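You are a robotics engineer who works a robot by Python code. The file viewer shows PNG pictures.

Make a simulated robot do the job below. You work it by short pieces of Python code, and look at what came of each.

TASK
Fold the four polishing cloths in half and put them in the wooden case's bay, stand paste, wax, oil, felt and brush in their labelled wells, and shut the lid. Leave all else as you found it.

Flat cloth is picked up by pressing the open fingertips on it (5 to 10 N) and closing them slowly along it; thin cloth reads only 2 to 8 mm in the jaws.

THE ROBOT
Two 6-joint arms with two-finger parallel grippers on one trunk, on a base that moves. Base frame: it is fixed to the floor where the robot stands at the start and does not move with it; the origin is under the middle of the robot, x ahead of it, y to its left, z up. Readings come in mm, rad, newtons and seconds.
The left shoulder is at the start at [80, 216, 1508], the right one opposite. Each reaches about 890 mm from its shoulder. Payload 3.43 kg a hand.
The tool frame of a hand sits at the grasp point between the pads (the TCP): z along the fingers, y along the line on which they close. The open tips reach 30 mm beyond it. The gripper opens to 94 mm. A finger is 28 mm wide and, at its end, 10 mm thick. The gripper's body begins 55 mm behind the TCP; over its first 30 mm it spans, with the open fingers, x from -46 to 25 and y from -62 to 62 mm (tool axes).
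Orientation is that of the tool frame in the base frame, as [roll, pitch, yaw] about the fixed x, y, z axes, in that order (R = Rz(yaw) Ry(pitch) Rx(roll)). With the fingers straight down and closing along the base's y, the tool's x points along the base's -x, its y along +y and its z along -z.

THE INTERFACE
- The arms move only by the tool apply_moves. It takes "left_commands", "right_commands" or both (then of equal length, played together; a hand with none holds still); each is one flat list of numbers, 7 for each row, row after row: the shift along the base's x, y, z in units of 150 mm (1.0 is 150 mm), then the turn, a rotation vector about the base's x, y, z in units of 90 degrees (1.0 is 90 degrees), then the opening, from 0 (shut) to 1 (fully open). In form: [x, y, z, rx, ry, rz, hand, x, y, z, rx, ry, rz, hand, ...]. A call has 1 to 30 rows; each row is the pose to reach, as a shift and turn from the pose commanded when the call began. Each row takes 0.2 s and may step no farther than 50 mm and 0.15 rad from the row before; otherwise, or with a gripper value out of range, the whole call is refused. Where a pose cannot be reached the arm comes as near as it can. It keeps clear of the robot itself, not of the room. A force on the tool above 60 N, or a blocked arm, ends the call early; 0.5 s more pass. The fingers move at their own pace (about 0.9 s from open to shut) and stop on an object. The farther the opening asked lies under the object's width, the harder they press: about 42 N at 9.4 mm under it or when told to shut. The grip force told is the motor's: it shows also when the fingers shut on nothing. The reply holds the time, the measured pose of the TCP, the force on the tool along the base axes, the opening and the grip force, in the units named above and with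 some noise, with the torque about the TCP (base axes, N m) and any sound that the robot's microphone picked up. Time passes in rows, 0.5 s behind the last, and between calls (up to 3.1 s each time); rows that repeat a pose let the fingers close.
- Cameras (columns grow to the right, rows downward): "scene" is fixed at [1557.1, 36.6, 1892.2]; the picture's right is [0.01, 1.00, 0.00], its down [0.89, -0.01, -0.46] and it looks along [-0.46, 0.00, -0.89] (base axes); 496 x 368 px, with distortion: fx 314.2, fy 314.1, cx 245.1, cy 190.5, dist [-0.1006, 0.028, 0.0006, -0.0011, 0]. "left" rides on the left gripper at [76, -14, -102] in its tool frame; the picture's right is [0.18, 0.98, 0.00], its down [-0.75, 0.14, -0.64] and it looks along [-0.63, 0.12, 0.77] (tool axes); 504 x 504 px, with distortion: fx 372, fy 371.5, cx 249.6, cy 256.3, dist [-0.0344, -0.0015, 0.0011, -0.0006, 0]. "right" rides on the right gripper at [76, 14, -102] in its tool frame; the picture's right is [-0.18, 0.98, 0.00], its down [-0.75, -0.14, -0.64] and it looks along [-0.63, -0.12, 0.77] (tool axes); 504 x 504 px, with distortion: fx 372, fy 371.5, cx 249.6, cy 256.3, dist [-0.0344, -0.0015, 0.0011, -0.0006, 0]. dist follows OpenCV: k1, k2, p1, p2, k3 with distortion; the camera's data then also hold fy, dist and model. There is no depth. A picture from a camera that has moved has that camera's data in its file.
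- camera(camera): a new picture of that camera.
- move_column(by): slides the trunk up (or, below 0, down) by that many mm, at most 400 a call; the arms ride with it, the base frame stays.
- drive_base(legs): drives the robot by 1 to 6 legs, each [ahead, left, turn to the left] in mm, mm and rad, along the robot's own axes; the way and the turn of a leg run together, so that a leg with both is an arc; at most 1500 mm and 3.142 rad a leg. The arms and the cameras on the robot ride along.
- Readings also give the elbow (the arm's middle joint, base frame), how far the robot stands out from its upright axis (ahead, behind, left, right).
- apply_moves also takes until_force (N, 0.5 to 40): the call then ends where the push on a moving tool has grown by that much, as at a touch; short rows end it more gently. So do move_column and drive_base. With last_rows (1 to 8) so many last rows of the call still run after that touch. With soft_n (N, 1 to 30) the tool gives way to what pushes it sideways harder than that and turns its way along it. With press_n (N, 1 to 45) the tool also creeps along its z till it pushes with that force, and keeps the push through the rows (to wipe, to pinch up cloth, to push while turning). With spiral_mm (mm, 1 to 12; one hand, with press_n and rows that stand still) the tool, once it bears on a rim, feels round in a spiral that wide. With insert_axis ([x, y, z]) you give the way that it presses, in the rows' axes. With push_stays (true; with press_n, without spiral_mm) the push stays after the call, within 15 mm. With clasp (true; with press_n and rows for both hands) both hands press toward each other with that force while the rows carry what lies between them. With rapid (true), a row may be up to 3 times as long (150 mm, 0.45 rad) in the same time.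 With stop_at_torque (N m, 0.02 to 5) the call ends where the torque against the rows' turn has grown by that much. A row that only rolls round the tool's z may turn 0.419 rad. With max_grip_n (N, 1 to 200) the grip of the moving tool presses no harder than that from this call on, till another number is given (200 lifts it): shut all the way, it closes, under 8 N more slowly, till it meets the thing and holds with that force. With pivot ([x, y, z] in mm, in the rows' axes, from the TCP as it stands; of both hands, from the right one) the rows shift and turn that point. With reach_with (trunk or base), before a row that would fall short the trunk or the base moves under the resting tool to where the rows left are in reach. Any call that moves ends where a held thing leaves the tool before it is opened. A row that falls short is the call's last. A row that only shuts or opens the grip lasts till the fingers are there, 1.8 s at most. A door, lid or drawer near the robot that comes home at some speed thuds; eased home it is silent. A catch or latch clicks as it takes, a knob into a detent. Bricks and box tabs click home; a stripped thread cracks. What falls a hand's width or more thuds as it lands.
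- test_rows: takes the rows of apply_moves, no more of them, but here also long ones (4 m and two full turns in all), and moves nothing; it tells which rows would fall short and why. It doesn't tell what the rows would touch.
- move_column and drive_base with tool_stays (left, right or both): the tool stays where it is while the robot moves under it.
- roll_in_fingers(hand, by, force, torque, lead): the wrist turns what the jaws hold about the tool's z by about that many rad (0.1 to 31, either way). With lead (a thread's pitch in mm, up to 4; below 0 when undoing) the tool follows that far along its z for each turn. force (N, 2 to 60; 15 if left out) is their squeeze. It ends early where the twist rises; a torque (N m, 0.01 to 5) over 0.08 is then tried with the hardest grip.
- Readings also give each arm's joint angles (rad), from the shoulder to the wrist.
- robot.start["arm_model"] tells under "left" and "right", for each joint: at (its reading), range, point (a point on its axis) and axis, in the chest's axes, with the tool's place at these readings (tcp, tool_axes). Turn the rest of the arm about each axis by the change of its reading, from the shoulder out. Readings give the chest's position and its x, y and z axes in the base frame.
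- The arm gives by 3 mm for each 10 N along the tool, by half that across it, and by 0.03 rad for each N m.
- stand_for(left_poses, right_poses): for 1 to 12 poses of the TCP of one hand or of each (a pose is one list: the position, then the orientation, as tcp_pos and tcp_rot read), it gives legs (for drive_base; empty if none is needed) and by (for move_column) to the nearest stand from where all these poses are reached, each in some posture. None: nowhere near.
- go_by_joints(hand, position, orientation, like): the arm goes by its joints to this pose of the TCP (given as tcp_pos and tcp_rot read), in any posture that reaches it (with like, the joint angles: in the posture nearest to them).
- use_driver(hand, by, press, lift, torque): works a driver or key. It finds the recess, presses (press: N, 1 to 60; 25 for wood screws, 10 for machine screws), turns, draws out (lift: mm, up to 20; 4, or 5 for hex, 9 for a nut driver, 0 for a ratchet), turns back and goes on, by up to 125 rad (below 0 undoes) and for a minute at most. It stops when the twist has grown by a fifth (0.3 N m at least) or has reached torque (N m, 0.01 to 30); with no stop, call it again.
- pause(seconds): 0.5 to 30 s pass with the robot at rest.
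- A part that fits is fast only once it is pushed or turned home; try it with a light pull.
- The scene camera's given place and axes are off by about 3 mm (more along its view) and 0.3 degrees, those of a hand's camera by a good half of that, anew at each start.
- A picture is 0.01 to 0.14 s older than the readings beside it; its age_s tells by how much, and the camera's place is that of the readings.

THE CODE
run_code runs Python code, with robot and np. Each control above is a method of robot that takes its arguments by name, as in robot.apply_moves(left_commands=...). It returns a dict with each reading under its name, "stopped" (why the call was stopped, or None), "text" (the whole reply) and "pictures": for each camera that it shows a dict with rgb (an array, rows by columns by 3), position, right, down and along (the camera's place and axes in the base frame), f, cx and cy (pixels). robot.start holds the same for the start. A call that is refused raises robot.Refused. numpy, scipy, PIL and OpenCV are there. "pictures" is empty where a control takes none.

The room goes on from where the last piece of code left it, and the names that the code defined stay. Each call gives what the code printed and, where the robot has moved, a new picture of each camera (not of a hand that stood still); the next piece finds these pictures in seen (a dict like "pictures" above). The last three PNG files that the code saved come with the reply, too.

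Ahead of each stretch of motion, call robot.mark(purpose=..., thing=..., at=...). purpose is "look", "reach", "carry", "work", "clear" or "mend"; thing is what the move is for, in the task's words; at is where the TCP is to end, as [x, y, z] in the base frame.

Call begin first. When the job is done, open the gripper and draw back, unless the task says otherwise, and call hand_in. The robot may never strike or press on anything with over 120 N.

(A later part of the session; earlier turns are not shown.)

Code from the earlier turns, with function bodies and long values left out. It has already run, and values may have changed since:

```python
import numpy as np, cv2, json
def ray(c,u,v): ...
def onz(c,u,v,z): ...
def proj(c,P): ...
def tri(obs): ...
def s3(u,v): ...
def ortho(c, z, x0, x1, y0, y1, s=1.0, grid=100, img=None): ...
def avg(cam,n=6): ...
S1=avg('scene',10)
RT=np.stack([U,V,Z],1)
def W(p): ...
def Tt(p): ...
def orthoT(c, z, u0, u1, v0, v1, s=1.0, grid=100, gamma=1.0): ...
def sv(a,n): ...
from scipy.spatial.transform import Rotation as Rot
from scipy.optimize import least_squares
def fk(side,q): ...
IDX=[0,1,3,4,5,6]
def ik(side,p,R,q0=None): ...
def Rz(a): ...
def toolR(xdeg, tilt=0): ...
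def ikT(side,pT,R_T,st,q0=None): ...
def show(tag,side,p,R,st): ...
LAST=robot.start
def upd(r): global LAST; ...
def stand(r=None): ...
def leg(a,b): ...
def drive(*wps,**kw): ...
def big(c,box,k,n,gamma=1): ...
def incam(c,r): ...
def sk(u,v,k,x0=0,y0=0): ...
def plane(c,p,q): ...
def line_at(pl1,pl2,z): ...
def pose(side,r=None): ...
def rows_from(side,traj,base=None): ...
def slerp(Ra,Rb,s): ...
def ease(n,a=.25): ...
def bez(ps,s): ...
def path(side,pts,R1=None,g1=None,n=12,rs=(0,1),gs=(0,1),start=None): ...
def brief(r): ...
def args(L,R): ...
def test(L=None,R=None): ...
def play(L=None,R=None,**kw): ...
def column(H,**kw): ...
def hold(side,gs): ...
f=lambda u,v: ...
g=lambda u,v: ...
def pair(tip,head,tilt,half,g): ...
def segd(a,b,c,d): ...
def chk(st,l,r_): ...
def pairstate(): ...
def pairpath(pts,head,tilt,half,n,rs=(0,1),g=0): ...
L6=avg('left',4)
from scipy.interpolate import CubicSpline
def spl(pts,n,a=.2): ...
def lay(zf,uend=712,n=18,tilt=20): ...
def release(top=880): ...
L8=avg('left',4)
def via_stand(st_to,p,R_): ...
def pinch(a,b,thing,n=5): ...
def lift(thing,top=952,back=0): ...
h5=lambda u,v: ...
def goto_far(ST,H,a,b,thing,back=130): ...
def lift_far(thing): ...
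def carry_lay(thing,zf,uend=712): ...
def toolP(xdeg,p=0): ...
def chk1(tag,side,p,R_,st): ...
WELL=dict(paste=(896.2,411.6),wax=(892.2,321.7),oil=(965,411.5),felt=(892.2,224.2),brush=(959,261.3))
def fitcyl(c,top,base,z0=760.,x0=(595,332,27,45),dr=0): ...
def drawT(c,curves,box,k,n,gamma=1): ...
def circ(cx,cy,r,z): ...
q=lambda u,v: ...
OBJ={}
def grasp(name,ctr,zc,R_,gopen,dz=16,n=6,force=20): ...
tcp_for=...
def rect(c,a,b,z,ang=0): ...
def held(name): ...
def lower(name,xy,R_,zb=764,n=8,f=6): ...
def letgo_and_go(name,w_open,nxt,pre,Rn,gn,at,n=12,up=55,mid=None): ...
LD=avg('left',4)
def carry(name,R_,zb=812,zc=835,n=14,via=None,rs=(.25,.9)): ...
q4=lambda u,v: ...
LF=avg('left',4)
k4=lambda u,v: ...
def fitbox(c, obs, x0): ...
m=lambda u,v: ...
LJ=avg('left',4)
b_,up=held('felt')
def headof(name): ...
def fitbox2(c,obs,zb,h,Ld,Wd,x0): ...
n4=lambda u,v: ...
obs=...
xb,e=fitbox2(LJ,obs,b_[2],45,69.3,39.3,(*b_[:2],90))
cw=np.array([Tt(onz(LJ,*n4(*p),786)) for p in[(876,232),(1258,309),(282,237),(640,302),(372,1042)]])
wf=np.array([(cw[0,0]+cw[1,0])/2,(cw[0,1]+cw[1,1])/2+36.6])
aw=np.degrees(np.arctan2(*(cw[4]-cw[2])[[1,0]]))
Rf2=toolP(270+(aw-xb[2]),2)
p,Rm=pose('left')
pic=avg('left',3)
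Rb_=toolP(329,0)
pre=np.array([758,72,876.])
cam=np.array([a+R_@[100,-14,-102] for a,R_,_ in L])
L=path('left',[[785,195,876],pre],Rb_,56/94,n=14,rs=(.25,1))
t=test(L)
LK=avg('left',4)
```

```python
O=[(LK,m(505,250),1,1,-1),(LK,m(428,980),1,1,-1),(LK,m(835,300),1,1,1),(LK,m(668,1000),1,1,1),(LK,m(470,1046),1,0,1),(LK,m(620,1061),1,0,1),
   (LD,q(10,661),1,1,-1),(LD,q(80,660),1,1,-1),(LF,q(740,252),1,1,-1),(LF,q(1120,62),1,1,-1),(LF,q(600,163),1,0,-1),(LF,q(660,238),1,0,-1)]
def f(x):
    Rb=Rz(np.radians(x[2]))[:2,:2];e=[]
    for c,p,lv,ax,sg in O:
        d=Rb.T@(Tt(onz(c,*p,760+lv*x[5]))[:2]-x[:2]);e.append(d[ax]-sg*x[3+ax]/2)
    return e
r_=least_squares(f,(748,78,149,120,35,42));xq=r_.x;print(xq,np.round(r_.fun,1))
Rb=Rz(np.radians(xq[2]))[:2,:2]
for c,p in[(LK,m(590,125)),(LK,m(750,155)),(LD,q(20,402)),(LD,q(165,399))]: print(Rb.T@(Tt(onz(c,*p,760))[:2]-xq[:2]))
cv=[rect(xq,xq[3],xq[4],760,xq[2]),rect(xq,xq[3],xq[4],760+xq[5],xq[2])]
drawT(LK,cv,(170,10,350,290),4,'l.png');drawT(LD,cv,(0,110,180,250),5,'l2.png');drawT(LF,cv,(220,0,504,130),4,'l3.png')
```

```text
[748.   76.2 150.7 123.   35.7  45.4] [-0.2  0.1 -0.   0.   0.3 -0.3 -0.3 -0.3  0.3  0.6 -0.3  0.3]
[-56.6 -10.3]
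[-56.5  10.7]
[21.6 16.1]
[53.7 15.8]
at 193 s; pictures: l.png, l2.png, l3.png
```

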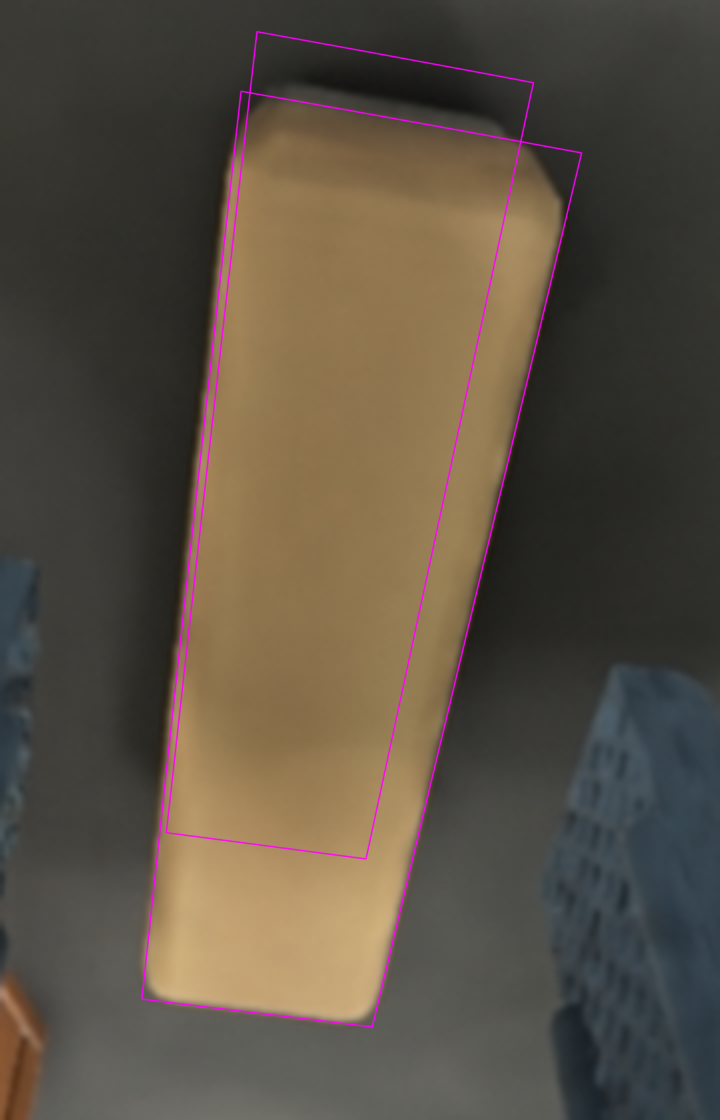

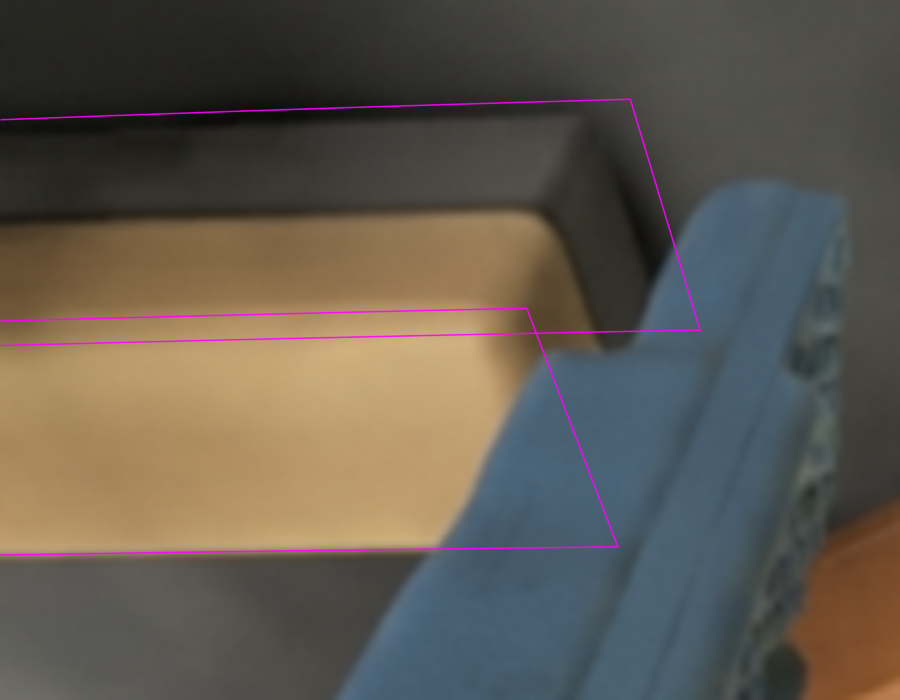

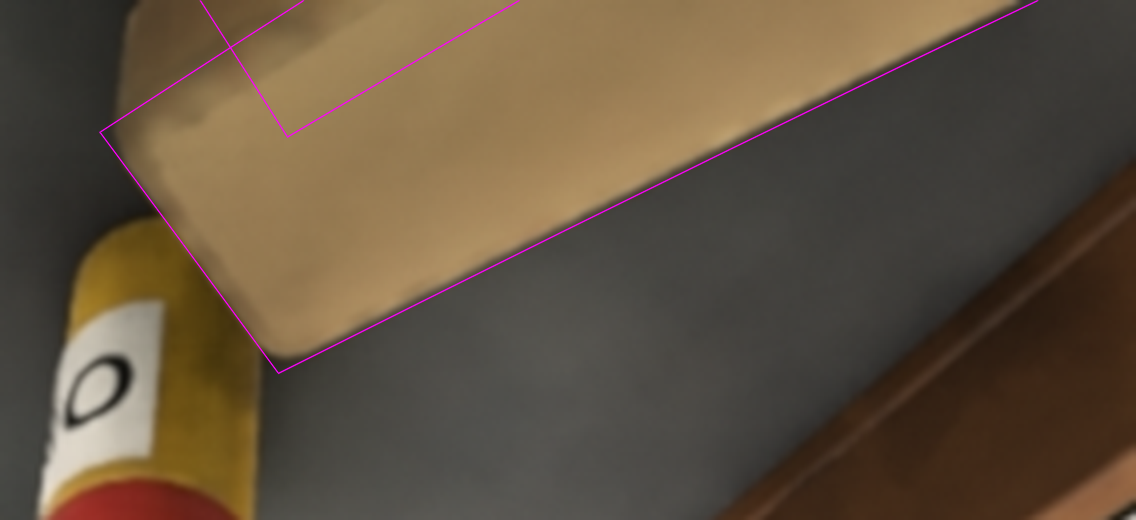

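```python
for p in[(585,120),(610,165),(650,262)]: print('bristle far end',Rb.T@(Tt(onz(LD,*sk(*p,5,0,110),760))[:2]-xq[:2]))
for z in(804,806,808):
    print(z,[Rb.T@(Tt(onz(LK,*m(*p),z))[:2]-xq[:2]) for p in[(600,215),(760,243),(545,1054)]])
print([Rb.T@(Tt(onz(LK,*m(670,152),z))[:2]-xq[:2]) for z in(778,782,786)])
print([Rb.T@(Tt(onz(LD,*sk(300,215,5,0,110),z))[:2]-xq[:2]) for z in(778,782,786)])
```

```text
bristle far end [54.8 15.1]
bristle far end [56.2  8.5]
bristle far end [57.5 -6.5]
804 [array([-54.7,  -8.6]), array([-54.7,   8.7]), array([62.8,  1.3])]
806 [array([-55.1,  -8.7]), array([-55.1,   8.5]), array([61.1,  1.1])]
808 [array([-55.5,  -8.7]), array([-55.5,   8.2]), array([59.4,  1. ])]
[array([-57.9,  -0.7]), array([-58.5,  -1. ]), array([-59.1,  -1.2])]
[array([22.9, 13.3]), array([25.5, 15.8]), array([28.1, 18.3])]
at 193 s; pictures: none, as the robot has not moved
```

```python
Rb_=toolP(330.7,0)
r=grasp('brush',(747.8,76.3),798,Rb_,54,force=20)
Rb2=toolP(269.7,0)
if r and 31<r['left_gripper_width']<39:
    p,Rm=pose('left');tg=tcp_for('brush',WELL['brush'],812,Rb2)
    robot.mark(purpose='carry',thing='brush',at=W(tcp_for('brush',WELL['brush'],768,Rb2)).tolist())
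    n=20;P_=spl([p,p+[0,0,32],[756,100,876],[810,195,881],[895,220,881],[946,236,878],tg],n);s=ease(n,.2)
    L=[(a,slerp(Rm,Rb2,float(np.clip((k-.1)/.48,0,1))),0) for a,k in zip(P_,s)]
    print([(a+R_@OBJ['brush']['base']).round().tolist() for a,R_,_ in L]);print([(a+R_@[100,-14,-102]).round()[:2].tolist() for a,R_,_ in L])
    print(max(np.linalg.norm(Rot.from_matrix(b[1]@a[1].T).as_rotvec()) for a,b in zip(L[:-1],L[1:])))
    t=test(L)
    if 'every row is in reach' in t['text']: play(L)
LM=avg('left',4);b_,up=held('brush');print(b_,np.round(up,3).tolist());hd=headof('brush')
drawT(LM,[rect(b_,113,32,b_[2],hd),rect(b_,118.5,35,b_[2]+47,hd),rect(WELL['brush'],39.3,122.6,786)],(100,0,420,320),4,'l.png',.8)
```

```text
test: every row is in reach
t 196.9 stopped: None | H 1370.3 | []
  left [748.2  76.5 814.6] z [-0.0, -0.0, -1.0] xhead -29.4 F [ 2.6 -0.1  1. ] w 37.2 g 20.2
  right [ 699.3 -154.2  834.9] z [0.0, 0.0, -1.0] xhead -105.1 F [-0.8  0.9  0.9] w 48.3 g 0.1
base in tool [-0.1  0.3 54.6]
[[748.0, 76.0, 763.0], [747.0, 75.0, 771.0], [747.0, 75.0, 785.0], [749.0, 81.0, 803.0], [754.0, 96.0, 819.0], [761.0, 115.0, 829.0], [769.0, 136.0, 832.0], [780.0, 157.0, 832.0], [792.0, 177.0, 830.0], [807.0, 193.0, 827.0], [824.0, 204.0, 825.0], [845.0, 212.0, 825.0], [867.0, 216.0, 825.0], [890.0, 219.0, 826.0], [914.0, 223.0, 827.0], [935.0, 229.0, 826.0], [949.0, 240.0, 822.0], [956.0, 250.0, 817.0], [959.0, 257.0, 813.0], [960.0, 260.0, 812.0]]
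[[842.0, 39.0], [842.0, 38.0], [842.0, 38.0], [842.0, 39.0], [840.0, 42.0], [839.0, 50.0], [837.0, 61.0], [836.0, 73.0], [836.0, 86.0], [838.0, 96.0], [842.0, 105.0], [858.0, 111.0], [880.0, 116.0], [904.0, 119.0], [927.0, 123.0], [949.0, 129.0], [963.0, 139.0], [969.0, 150.0], [973.0, 157.0], [974.0, 159.0]]
0.13846526763993425
test: every row is in reach
t 201.2 stopped: None | H 1370.3 | []
  left [960.3 259.5 865.3] z [-0.01, 0.0, -1.0] xhead -90.3 F [ 0.3 -1.3 -0.2] w 37.2 g 20.3
  right [ 699.5 -154.1  834.9] z [0.0, 0.0, -1.0] xhead -105.1 F [-0.9  0.8  0.9] w 48.3 g 0.1
[959.7 259.7 810.7] [0.004, -0.0, 1.0]
at 201 s; pictures: scene, left, l.png
```

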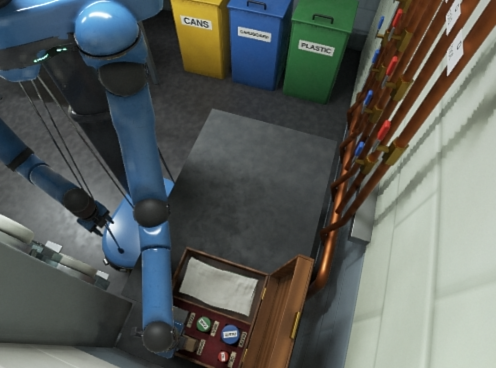

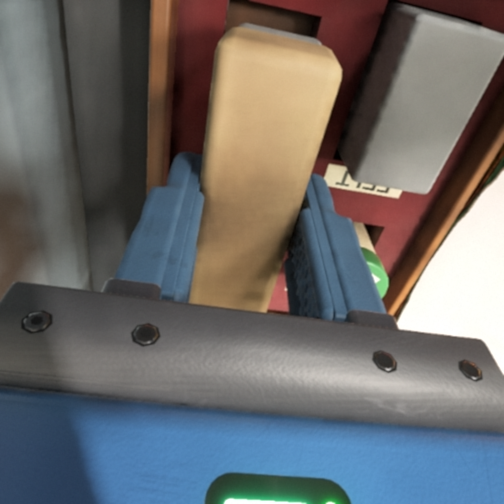

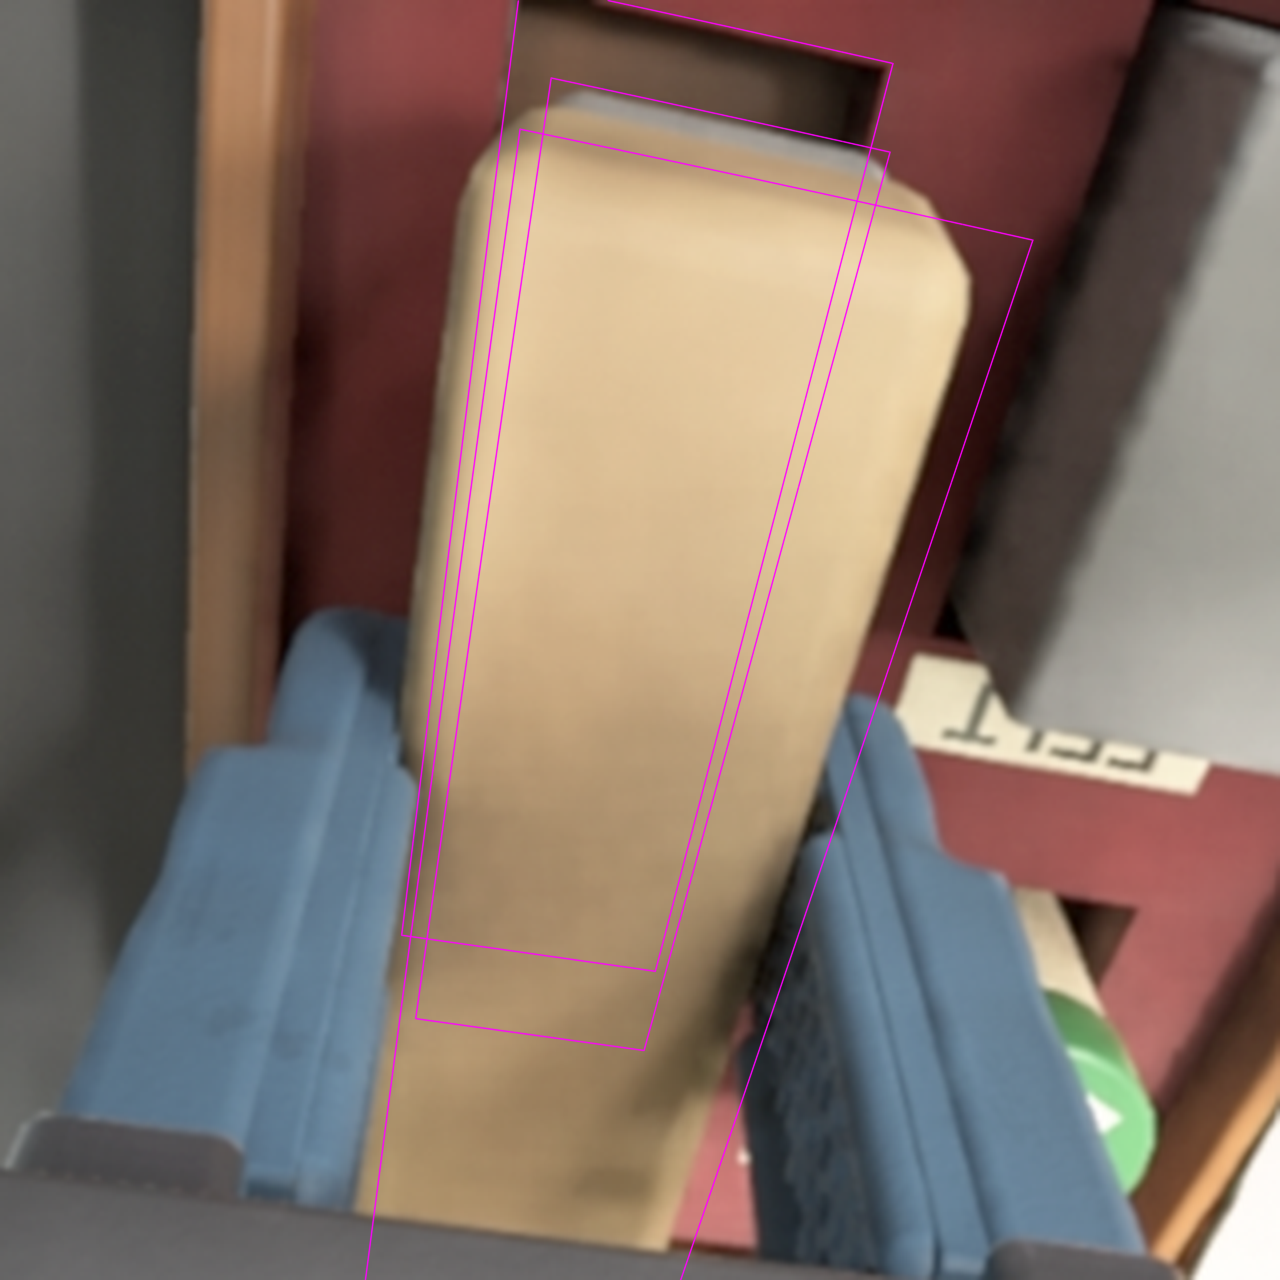

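```python
print('table: bristle ends',[Rb.T@(Tt(onz(LK,*m(*p),760))[:2]-xq[:2]) for p in[(553,130),(782,172)]])
print('table: back',[Rb.T@(Tt(onz(LK,*m(*p),805))[:2]-xq[:2]) for p in[(505,250),(428,980),(835,300),(668,1000)]])
print('hand: bristle ends',[Tt(onz(LM,*m(*p),b_[2]))[:2] for p in[(562,97),(885,175),(600,95),(850,152)]])
print('hand: back',[Tt(onz(LM,*m(*p),b_[2]+45))[:2] for p in[(460,215),(408,640),(358,1210),(965,320),(850,690),(668,1245)]])
print('well',[Tt(onz(LM,*m(*p),786))[:2] for p in[(886,68),(512,20),(503,110),(600,5)]])
big(LM,(200,0,360,90),8,'l.png',.7);big(LK,(210,10,330,80),10,'l2.png',.6)
```

```text
table: bristle ends [array([-55.3, -14.9]), array([-55.2,  15.3])]
table: back [array([-50. , -18.1]), array([ 50.3, -17.8]), array([-50.7,  17.9]), array([48.4, 18. ])]
hand: bristle ends [array([974.2, 204.5]), array([943.3, 205.3]), array([970.8, 203.7]), array([947.1, 204. ])]
hand: back [array([980.2, 206.5]), array([980.5, 238.3]), array([979.2, 306.5]), array([944.2, 206.8]), array([944. , 236.3]), array([944.5, 306.1])]
well [array([941.1, 199. ]), array([980.2, 201.9]), array([980. , 210.1]), array([971.6, 198.9])]
at 201 s; pictures: l.png, l2.png
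```

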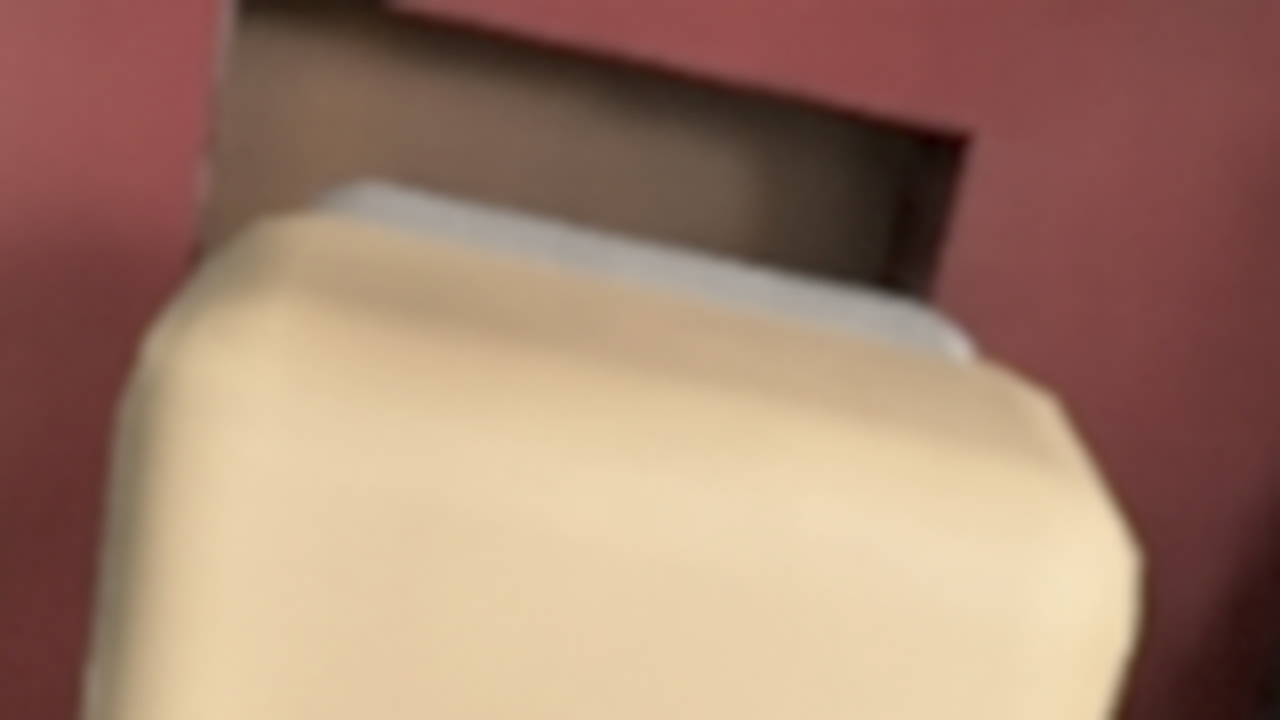

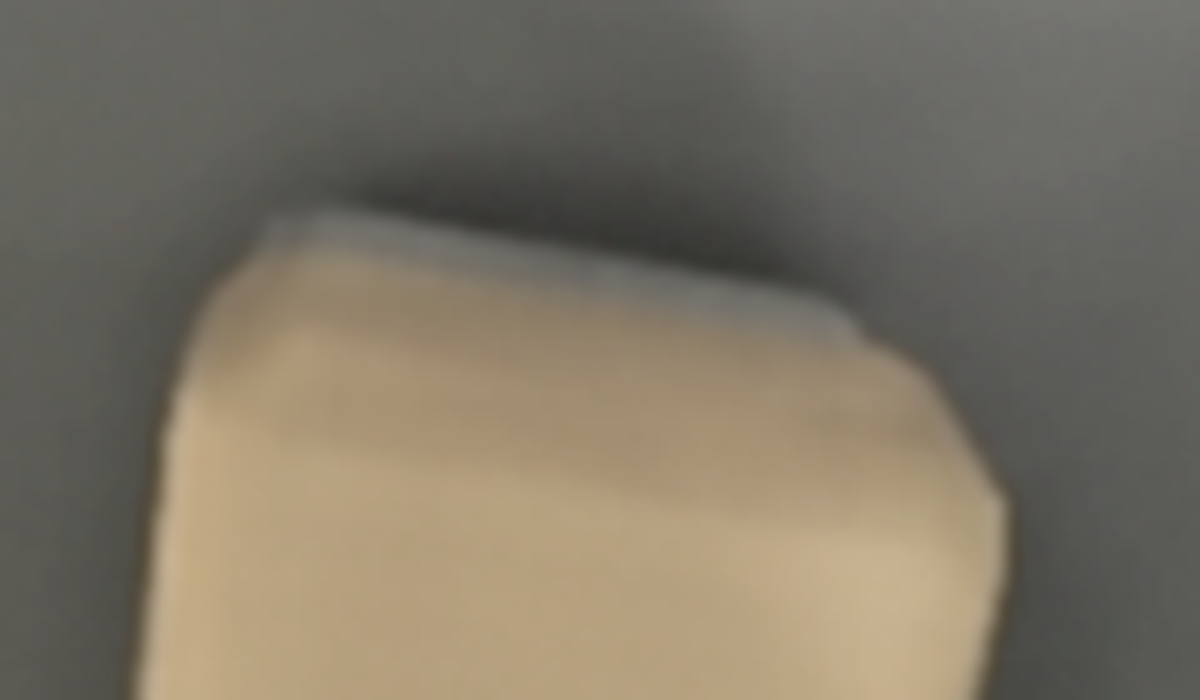

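```python
p,Rm=pose('left')
OBJ['brush']['base']=Rm.T@(np.array([958.9,260.3,b_[2]])-p);OBJ['brush']['up']=Rm.T@np.array([.07,0,.9975])
Rb3=Rot.from_rotvec([0,np.radians(-3.8),0]).as_matrix()@Rm
WELL['brush']=(960.5,260.3)
b0,_=held('brush');L=[]
for s,zb in[(.4,808),(.8,803),(1,797),(1,790),(1,783),(1,776),(1,770),(1,764)]:
    R_=slerp(Rm,Rb3,s);xy=b0[:2]+(np.array(WELL['brush'])-b0[:2])*s
    L.append((tcp_for('brush',xy,zb,R_),R_,0))
r=play(L,until_force=6);b_,up=held('brush');print(b_,np.round(up,3).tolist())
```

```text
t 203.5 stopped: None | H 1370.4 | []
  left [958.7 259.7 821.5] z [0.07, -0.0, -1.0] xhead -90.2 F [0.1 0.3 2.5] w 37.2 g 20.4
  right [ 699.  -154.3  835.1] z [0.0, 0.0, -1.0] xhead -105.1 F [-0.9  1.3  1.1] w 48.3 g 0.0
[961.4 260.4 766.9] [-0.004, 0.002, 1.0]
at 204 s; pictures: scene, left
```

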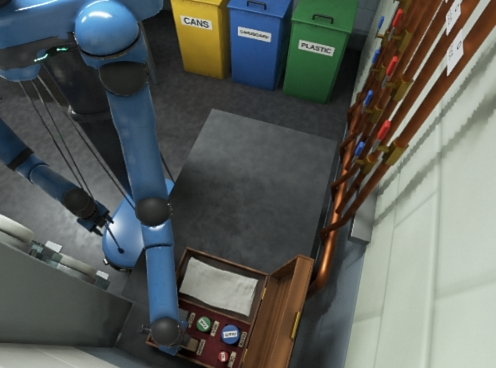

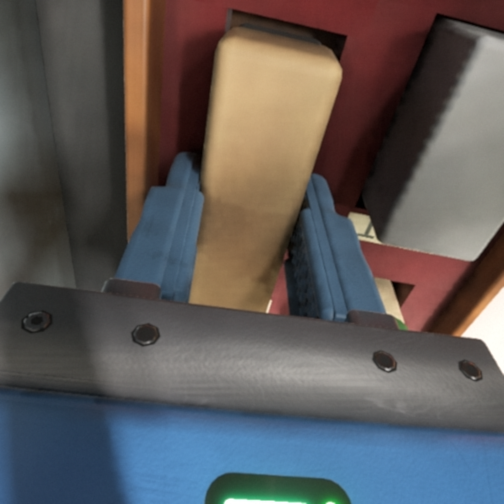

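```python
p,Rm=pose('left')
robot.mark(purpose='clear',thing='brush',at=W(p+[-4,0,62]).tolist())
play([(p+[0,0,1],Rm,44/94)]*2+[(p+np.array([-4,0,62])*s,Rm,44/94) for s in(.15,.5,1)])
LN=avg('left',3);big(LN,(0,0,504,320),2,'p.png')
def onu(c,px,u):
    o,d=ray(c,*px);o=Tt(o);d=RT.T@d;return o+d*(u-o[0])/d[0]
big(S1,(250,245,325,368),10,'s.png',.8)
```

```text
t 205.0 stopped: None | H 1370.3 | []
  left [954.2 259.4 881.6] z [0.06, -0.0, -1.0] xhead -90.2 F [-0.8  0.1 -1.6] w 44.1 g 0.1
  right [ 699.3 -154.1  834.9] z [0.0, 0.0, -1.0] xhead -105.1 F [-0.8  1.3  1.1] w 48.3 g 0.1
at 205 s; pictures: scene, left, p.png, s.png
```

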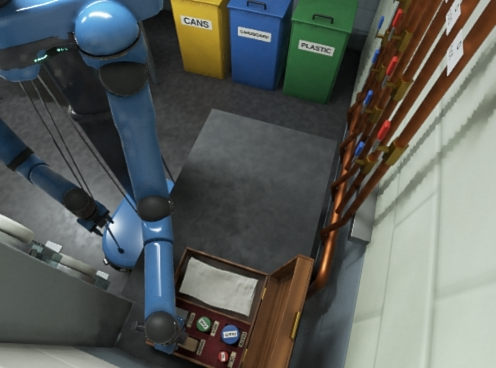

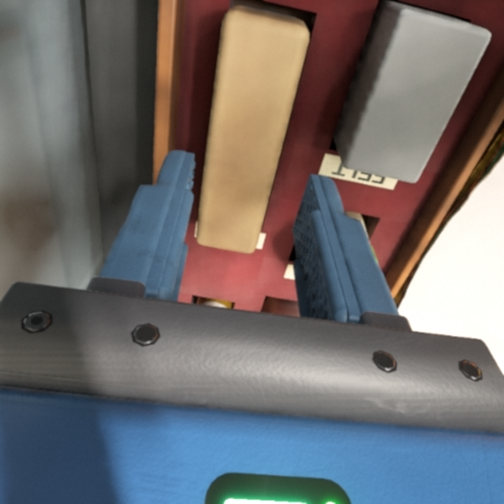

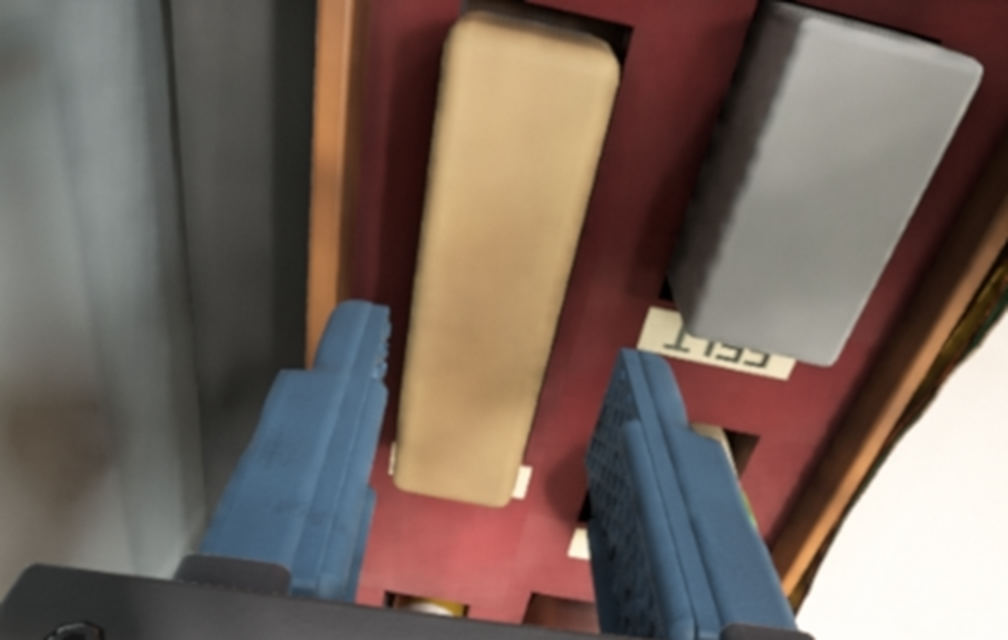

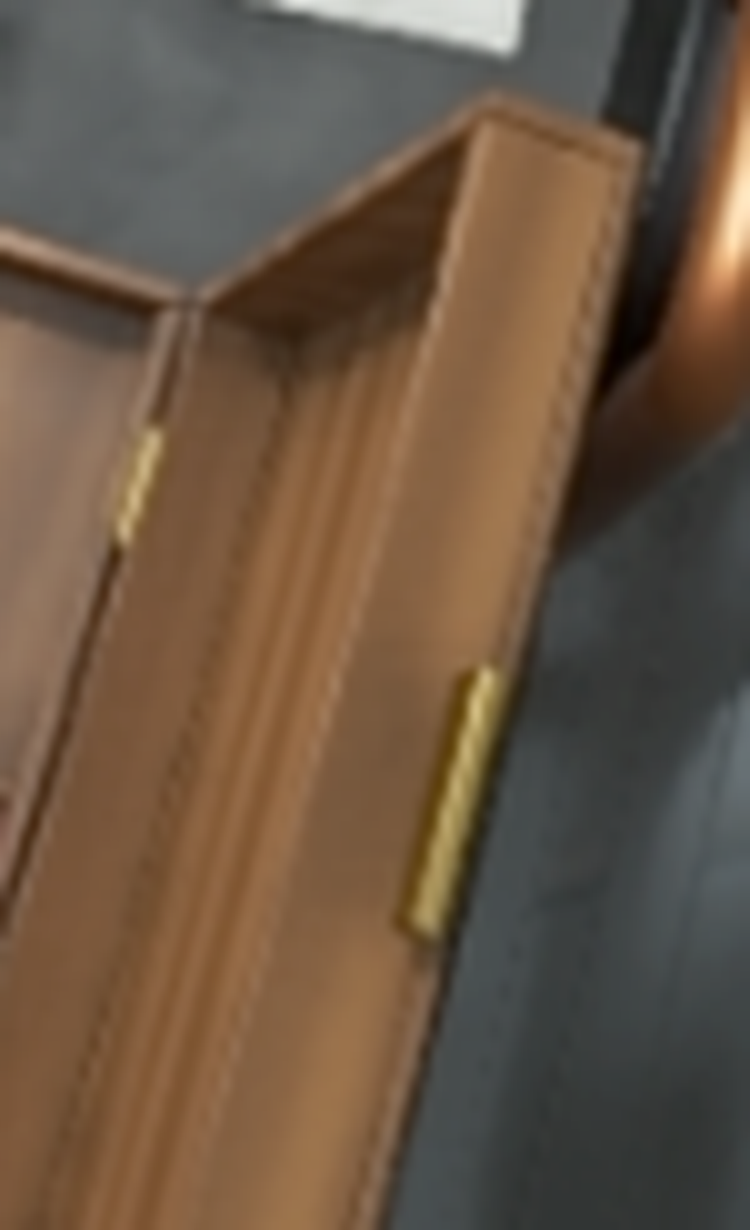

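```python
t10=lambda u,v:sk(u,v,10,250,245)
for nm,px in[('hinge corner',(188,300)),('rim top',(492,92)),('outer top',(642,147))]:
    print(nm,[onu(S1,t10(*px),u).round(1) for u in(672,674)])
def onz_T(c,px,z): return Tt(onz(c,*px,z))
for z in(1105,1120,1135):
    print(z,[onz_T(S1,t10(*px),z).round(1) for px in[(485,668),(420,942),(462,672),(502,675),(395,925),(438,940)]])
print('hinge pins',[onz_T(S1,t10(*px),804).round(1) for px in[(157,432),(123,542)]])
# hinge pin by two left-hand pictures
for a_,b_ in[((432,221),(218,194)),((482,238),(275,212))]:
    p_,e=tri([(L6,*a_),(L8,*b_)]);print('pin',Tt(p_),e)
# lid's right inner side edge in the left picture over the wells
for px in[(135,125),(60,190),(0,237)]: print('rim, right side',onu(L6,px,1009.5))
print('inner corner',onu(L6,(141,165),1001))
big(L6,(0,100,250,300),5,'l.png',.8)
```

```text
hinge corner [array([672. , 468.7, 781. ]), array([674. , 468.7, 789.7])]
rim top [array([ 672. ,  527.4, 1106.9]), array([ 674. ,  526.9, 1113. ])]
outer top [array([ 672. ,  568.5, 1099.9]), array([ 674. ,  567.7, 1106.1])]
1105 [array([ 809.6,  561. , 1105. ]), array([ 873.5,  562.1, 1105. ]), array([ 812.2,  556. , 1105. ]), array([ 809.9,  565.3, 1105. ]), array([ 871.7,  555.6, 1105. ]), array([ 871.8,  566. , 1105. ])]
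1120 [array([ 811.9,  559.2, 1120. ]), array([ 874.5,  560.3, 1120. ]), array([ 814.4,  554.3, 1120. ]), array([ 812.2,  563.4, 1120. ]), array([ 872.7,  553.9, 1120. ]), array([ 872.9,  564.1, 1120. ])]
1135 [array([ 814.1,  557.4, 1135. ]), array([ 875.6,  558.5, 1135. ]), array([ 816.6,  552.6, 1135. ]), array([ 814.5,  561.6, 1135. ]), array([ 873.8,  552.2, 1135. ]), array([ 874. ,  562.2, 1135. ])]
hinge pins [array([723.6, 471.4, 804. ]), array([761.9, 471.1, 804. ])]
pin [759.2 471.3 808.2] [0.0, 0.0]
pin [720.4 473.  803.2] [0.1, 0.1]
rim, right side [1009.5  476.3  808.3]
rim, right side [1009.5  496.1  899.4]
rim, right side [1009.5  503.7  951.3]
inner corner [1001.   509.5  811.9]
at 205 s; pictures: l.png
```

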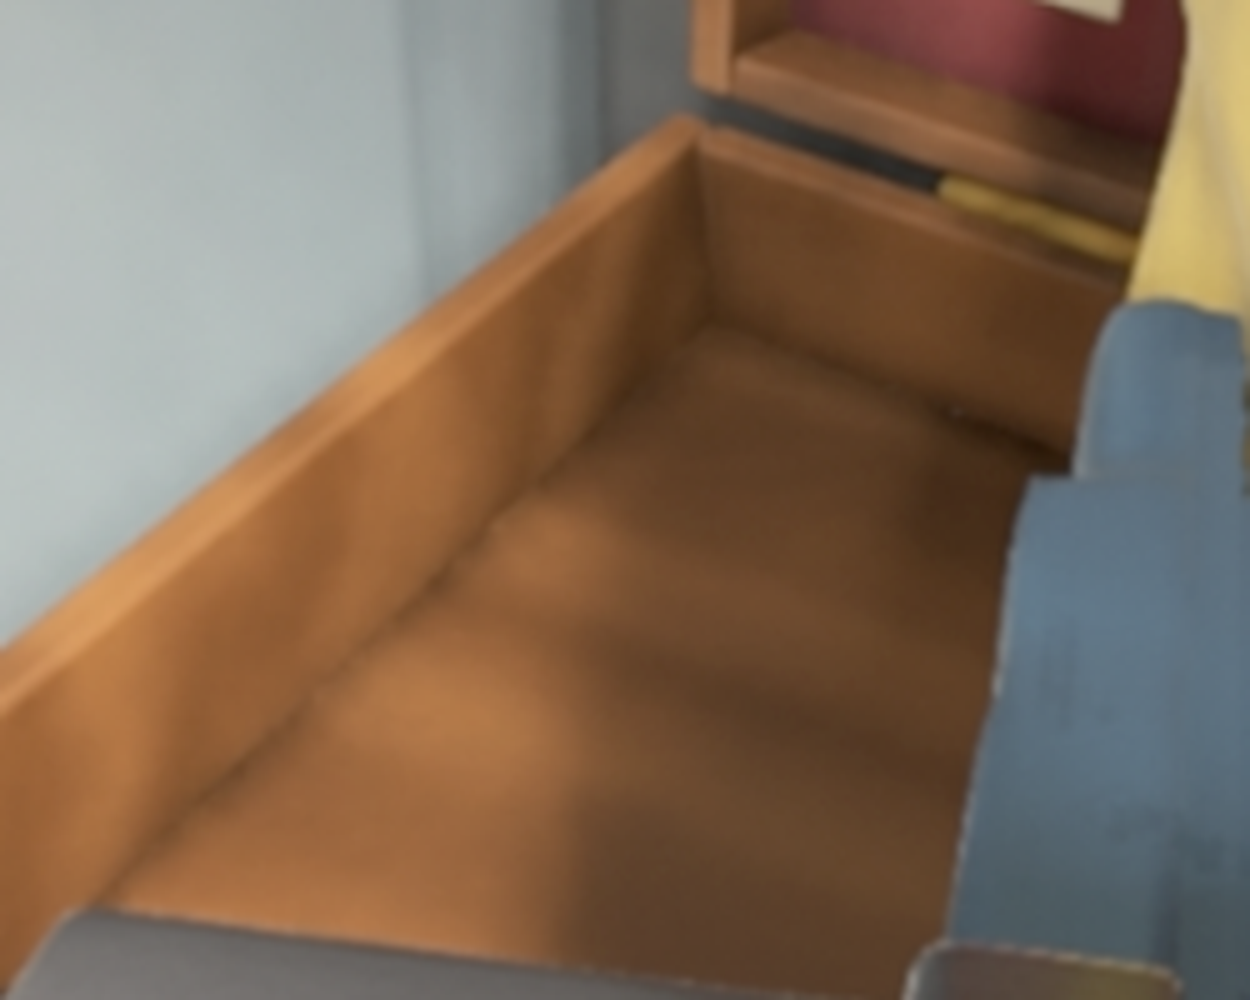

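```python
HG=np.array([0,473.,804.]);Ux=np.array([1.,0,0])
def lidax(th):
    t=np.radians(th);return np.array([0,-np.cos(t),np.sin(t)]),np.array([0,np.sin(t),np.cos(t)])
def lidpose(th,phi,sg,u,rad,nrm):
    # (u,rad,nrm): the middle of the fingertips
    er,en=lidax(th);f=np.radians(phi);z=np.sin(f)*Ux-np.cos(f)*er;y=sg*en;x=np.cross(y,z)
    tip=HG+Ux*u+er*rad+en*nrm
    return tip-30*z,np.stack([x,y,z],1)
st=stand();print(st)
for phi in(30,40):
  for sg in(1,-1):
    print('phi',phi,'sg',sg);q0=None
    for th in(100,85,70,55,40,25,10,0):
        p_,R_=lidpose(th,phi,sg,845,312+2+14*np.sin(np.radians(phi)),33)
        qq,e,mar,pts=ikT('left',p_,R_,st,q0);q0=qq
        print('  ',th,p_.round(),'err %.1f mar %.2f(j%d)'%(e,mar.min(),mar.argmin()),[round(float(x),2) for x in qq[IDX]],'elbow',pts[3].round(),'wrist',pts[5].round())
print(LAST['left_joint angles'])
```

```text
[ 473.6 -224.7   25.  1370.3]
phi 30 sg 1
   100 [ 830.  566. 1140.] err 0.0 mar 0.21(j4) [0.7, 1.11, 0.81, 0.56, -1.79, -0.93] elbow [ 597.  314. 1242.] wrist [ 727.  597. 1315.]
   85 [ 830.  476. 1153.] err 0.0 mar 0.06(j4) [0.6, 0.76, 1.58, 0.43, -1.95, -0.81] elbow [ 597.  243. 1135.] wrist [ 727.  460. 1329.]
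   70 [ 830.  385. 1141.] err 0.0 mar 0.08(j4) [0.43, 0.5, 2.02, 0.2, -1.92, -0.83] elbow [ 589.  162. 1071.] wrist [ 727.  325. 1308.]
   55 [ 830.  301. 1107.] err 0.0 mar 0.29(j2) [0.18, 0.21, 2.27, -0.11, -1.71, -0.85] elbow [ 546.   69. 1024.] wrist [ 727.  199. 1253.]
   40 [ 830.  228. 1052.] err 0.0 mar 0.28(j2) [-0.12, -0.08, 2.29, -0.51, -1.36, -0.68] elbow [ 464.    7. 1006.] wrist [ 727.   92. 1166.]
   25 [830. 172. 981.] err 0.0 mar 0.51(j2) [-0.41, -0.22, 2.06, -1.01, -1.15, -0.27] elbow [ 411.    3. 1009.] wrist [ 727.   12. 1056.]
   10 [830. 137. 897.] err 0.0 mar 0.83(j4) [-0.59, -0.19, 1.63, -1.46, -1.18, 0.18] elbow [ 422.   10. 1008.] wrist [727. -38. 928.]
   0 [830. 126. 837.] err 0.0 mar 0.73(j4) [-0.64, -0.08, 1.21, -1.71, -1.28, 0.46] elbow [ 462.    3. 1006.] wrist [727. -52. 837.]
phi 30 sg -1
   100 [ 830.  566. 1140.] err 0.0 mar 0.21(j4) [0.7, 1.11, 0.81, 0.56, -1.79, 2.21] elbow [ 597.  314. 1242.] wrist [ 727.  597. 1315.]
   85 [ 830.  476. 1153.] err 0.0 mar 0.06(j4) [0.6, 0.76, 1.58, 0.43, -1.95, 2.33] elbow [ 597.  243. 1135.] wrist [ 727.  460. 1329.]
   70 [ 830.  385. 1141.] err 0.0 mar 0.08(j4) [0.43, 0.5, 2.02, 0.2, -1.92, 2.31] elbow [ 589.  162. 1071.] wrist [ 727.  325. 1308.]
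   55 [ 830.  301. 1107.] err 0.0 mar 0.29(j2) [0.18, 0.21, 2.27, -0.11, -1.71, 2.29] elbow [ 546.   69. 1024.] wrist [ 727.  199. 1253.]
   40 [ 830.  228. 1052.] err 0.0 mar 0.28(j2) [-0.12, -0.08, 2.29, -0.51, -1.36, 2.46] elbow [ 464.    7. 1006.] wrist [ 727.   92. 1166.]
   25 [830. 172. 981.] err 0.0 mar 0.13(j5) [-0.41, -0.22, 2.05, -1.01, -1.15, 2.87] elbow [ 411.    3. 1009.] wrist [ 728.   12. 1056.]
   10 [830. 137. 897.] err 0.0 mar -0.32(j5) [-0.59, -0.19, 1.63, -1.46, -1.18, 3.32] elbow [ 422.   10. 1008.] wrist [728. -38. 928.]
   0 [830. 126. 837.] err 0.0 mar -0.60(j5) [-0.64, -0.08, 1.21, -1.71, -1.28, 3.6] elbow [ 462.    3. 1006.] wrist [728. -52. 837.]
phi 40 sg 1
   100 [ 826.  566. 1139.] err 0.0 mar 0.26(j4) [0.75, 1.01, 0.94, 0.71, -1.74, -0.92] elbow [ 578.  307. 1210.] wrist [ 694.  593. 1294.]
   85 [ 826.  476. 1152.] err 0.0 mar 0.17(j4) [0.65, 0.7, 1.63, 0.59, -1.84, -0.81] elbow [ 576.  235. 1116.] wrist [ 694.  462. 1308.]
   70 [ 826.  386. 1140.] err 0.0 mar 0.22(j4) [0.5, 0.43, 2.06, 0.38, -1.79, -0.85] elbow [ 564.  154. 1057.] wrist [ 694.  332. 1288.]
   55 [ 826.  302. 1106.] err 0.0 mar 0.25(j2) [0.28, 0.13, 2.31, 0.09, -1.55, -0.9] elbow [ 518.   59. 1016.] wrist [ 694.  212. 1235.]
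   40 [ 826.  229. 1052.] err 0.0 mar 0.24(j2) [-0.02, -0.17, 2.33, -0.31, -1.15, -0.78] elbow [ 433.   -5. 1007.] wrist [ 694.  109. 1153.]
   25 [826. 173. 980.] err 0.0 mar 0.46(j2) [-0.32, -0.32, 2.1, -0.92, -0.89, -0.31] elbow [ 378.   -4. 1015.] wrist [ 694.   31. 1047.]
   10 [826. 138. 897.] err 0.0 mar 0.86(j1) [-0.52, -0.29, 1.69, -1.52, -0.94, 0.22] elbow [ 388.   10. 1012.] wrist [694. -17. 924.]
   0 [826. 127. 837.] err 0.0 mar 0.93(j4) [-0.58, -0.18, 1.31, -1.83, -1.08, 0.51] elbow [ 426.    9. 1007.] wrist [694. -30. 837.]
phi 40 sg -1
   100 [ 826.  566. 1139.] err 0.0 mar 0.26(j4) [0.75, 1.01, 0.94, 0.71, -1.74, 2.22] elbow [ 578.  307. 1210.] wrist [ 694.  593. 1294.]
   85 [ 826.  476. 1152.] err 0.0 mar 0.17(j4) [0.65, 0.7, 1.63, 0.59, -1.84, 2.33] elbow [ 576.  235. 1116.] wrist [ 694.  462. 1308.]
   70 [ 826.  386. 1140.] err 0.0 mar 0.22(j4) [0.5, 0.43, 2.07, 0.38, -1.79, 2.3] elbow [ 564.  154. 1057.] wrist [ 694.  332. 1288.]
   55 [ 826.  302. 1106.] err 0.0 mar 0.25(j2) [0.28, 0.13, 2.31, 0.09, -1.55, 2.24] elbow [ 518.   59. 1016.] wrist [ 694.  211. 1235.]
   40 [ 826.  229. 1052.] err 0.0 mar 0.24(j2) [-0.02, -0.17, 2.33, -0.31, -1.15, 2.36] elbow [ 433.   -5. 1007.] wrist [ 694.  109. 1153.]
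   25 [826. 173. 980.] err 0.0 mar 0.17(j5) [-0.32, -0.32, 2.1, -0.92, -0.89, 2.83] elbow [ 378.   -4. 1015.] wrist [ 694.   31. 1046.]
   10 [826. 138. 897.] err 0.0 mar -0.36(j5) [-0.52, -0.29, 1.69, -1.52, -0.94, 3.36] elbow [ 388.   10. 1012.] wrist [694. -17. 924.]
   0 [826. 127. 837.] err 0.0 mar -0.65(j5) [-0.58, -0.18, 1.31, -1.83, -1.08, 3.65] elbow [ 426.    9. 1007.] wrist [694. -30. 837.]
[0.049, 0.579, 0.0, 1.105, 0.031, -1.628, 1.086]
at 205 s; pictures: none, as the robot has not moved
```

```python
PHI=36
def lp(th,back=0,u=845,rad=None,nrm=33):
    p_,R_=lidpose(th,PHI,1,u,312+2+14*np.sin(np.radians(PHI)) if rad is None else rad,nrm);return p_-back*R_[:,2],R_
pg,Rg=lp(100,55);print(pg,Rg.round(2))
p,Rm=pose('left')
_,Rmid=lidpose(62,42,1,0,0,0)
n=20;P_=spl([p,[925,275,960],[860,345,1090],[810,455,1180],pg],n);s=ease(n,.2)
def rot_at(k): return slerp(slerp(Rm,Rmid,min(1,k/.55)),Rg,float(np.clip((k-.55)/.45,0,1)))
LAPP=[(a,rot_at(k),(44+(34-44)*k)/94) for a,k in zip(P_,s)]
q0=None
for a,R_,_ in LAPP:
    qq,e,mar,pts=ikT('left',a,R_,stand(),q0);q0=qq;print(a.round(),'err %.1f mar %.2f(j%d)'%(e,mar.min(),mar.argmin()),end=' | ')
print(max(np.linalg.norm(Rot.from_matrix(b[1]@a[1].T).as_rotvec()) for a,b in zip(LAPP[:-1],LAPP[1:])))
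test(LAPP)
test(LAPP[1::2]+[(*lp(th),0.3) for th in(100,90,80,70,60,50,40,30,20,10,5,0)]+[(*lp(0,35),.3)])
```

```text
[ 795.   573.4 1183.3] [[-0.8  0.   0.6]
 [-0.1  1.  -0.1]
 [-0.6 -0.2 -0.8]]
[953. 260. 885.] err 0.0 mar 0.37(j4) | [949. 262. 897.] err 0.0 mar 0.34(j4) | [942. 265. 916.] err 0.0 mar 0.31(j4) | [932. 270. 942.] err 0.0 mar 0.28(j4) | [921. 278. 970.] err 0.0 mar 0.27(j4) | [908. 289. 998.] err 0.0 mar 0.29(j4) | [ 895.  301. 1024.] err 0.0 mar 0.32(j4) | [ 882.  316. 1049.] err 0.0 mar 0.35(j4) | [ 868.  333. 1074.] err 0.0 mar 0.38(j4) | [ 855.  352. 1099.] err 0.0 mar 0.40(j4) | [ 843.  373. 1123.] err 0.0 mar 0.38(j4) | [ 831.  395. 1145.] err 0.0 mar 0.25(j4) | [ 821.  420. 1163.] err 0.0 mar 0.15(j4) | [ 812.  446. 1177.] err 0.0 mar 0.09(j4) | [ 806.  476. 1185.] err 0.0 mar 0.06(j4) | [ 801.  507. 1187.] err 0.0 mar 0.06(j4) | [ 798.  536. 1186.] err 0.0 mar 0.07(j4) | [ 796.  557. 1185.] err 0.0 mar 0.10(j4) | [ 795.  569. 1184.] err 0.0 mar 0.12(j4) | [ 795.  573. 1183.] err 0.0 mar 0.13(j4) | 0.2156723543619851
test: every row is in reach
test: every row is in reach
at 205 s; pictures: scene
```

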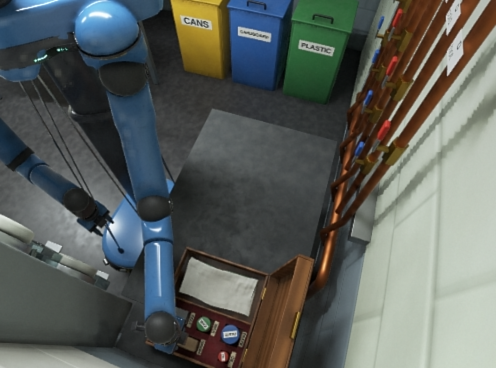

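```python
_,Rmid=lidpose(50,45,1,0,0,0)
n=22;P_=spl([p,[925,275,960],[860,345,1085],[812,455,1172],pg],n);s=ease(n,.2)
def rot_at(k):
    k=min(1,k/.97);return slerp(slerp(Rm,Rmid,k),slerp(Rmid,Rg,k),k)
LAPP=[(a,rot_at(k),(44+(36-44)*k)/94) for a,k in zip(P_,s)]
q0=None;ms=[]
for a,R_,_ in LAPP:
    qq,e,mar,pts=ikT('left',a,R_,stand(),q0);q0=qq;ms.append(round(float(mar.min()),2))
print(ms)
stp=max(np.linalg.norm(Rot.from_matrix(b[1]@a[1].T).as_rotvec()) for a,b in zip([(p,Rm)]+LAPP[:-1],LAPP));print(stp)
t=test(LAPP)
if 'every row is in reach' in t['text'] and stp<.148 and min(ms)>.03:
    robot.mark(purpose='reach',thing='lid',at=W(lp(100)[0]).tolist())
    play(LAPP);LO=avg('left',4);big(LO,(0,0,504,330),3,'l.png')
```

```text
[0.37, 0.35, 0.33, 0.3, 0.29, 0.3, 0.31, 0.32, 0.31, 0.29, 0.26, 0.21, 0.17, 0.12, 0.09, 0.07, 0.06, 0.06, 0.08, 0.1, 0.12, 0.13]
0.19775102144901716
test: every row is in reach
at 205 s; pictures: scene
```

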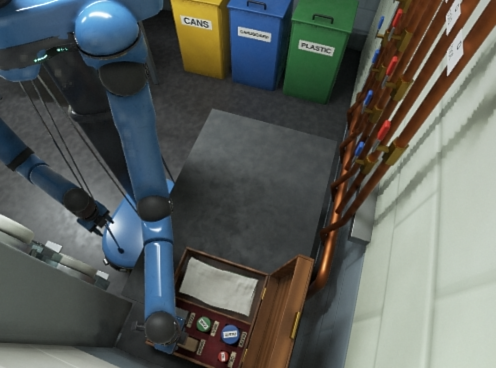

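```python
pts=np.array([p,[925,275,960],[860,345,1085],[812,455,1172],pg],float);d=np.r_[0,np.cumsum(np.linalg.norm(np.diff(pts,axis=0),axis=1))];cs_=CubicSpline(d/d[-1],pts,bc_type='natural')
ks=np.linspace(0,1,300);Rs=[rot_at(k) for k in ks]
mt=np.r_[0,np.cumsum([max(np.linalg.norm(cs_(b)-cs_(a))/42,np.linalg.norm(Rot.from_matrix(Rb__@Ra__.T).as_rotvec())/.135) for a,b,Ra__,Rb__ in zip(ks[:-1],ks[1:],Rs[:-1],Rs[1:])])]
n=int(np.ceil(mt[-1]/.82));kk=np.interp(ease(n,.17)*mt[-1],mt,ks);print(n)
LAPP=[(cs_(k),rot_at(k),(44+(36-44)*k)/94) for k in kk]
stp=max(np.linalg.norm(Rot.from_matrix(b[1]@a[1].T).as_rotvec()) for a,b in zip([(p,Rm)]+LAPP[:-1],LAPP));print(stp)
t=test(LAPP)
if 'every row is in reach' in t['text'] and stp<.148:
    robot.mark(purpose='reach',thing='lid',at=W(lp(100)[0]).tolist())
    play(LAPP);LO=avg('left',4);big(LO,(0,0,504,330),3,'l.png')
```

```text
21
0.12947694339785332
test: every row is in reach
t 209.7 stopped: None | H 1370.3 | []
  left [ 794.6  573.4 1182.5] z [0.59, -0.14, -0.79] xhead -173.0 F [ 0.5 -1.1 -0.9] w 35.3 g 0.1
  right [ 699.4 -154.1  834.9] z [0.0, 0.0, -1.0] xhead -105.1 F [-0.9  1.3  1. ] w 48.3 g 0.0
at 210 s; pictures: scene, left, l.png
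```

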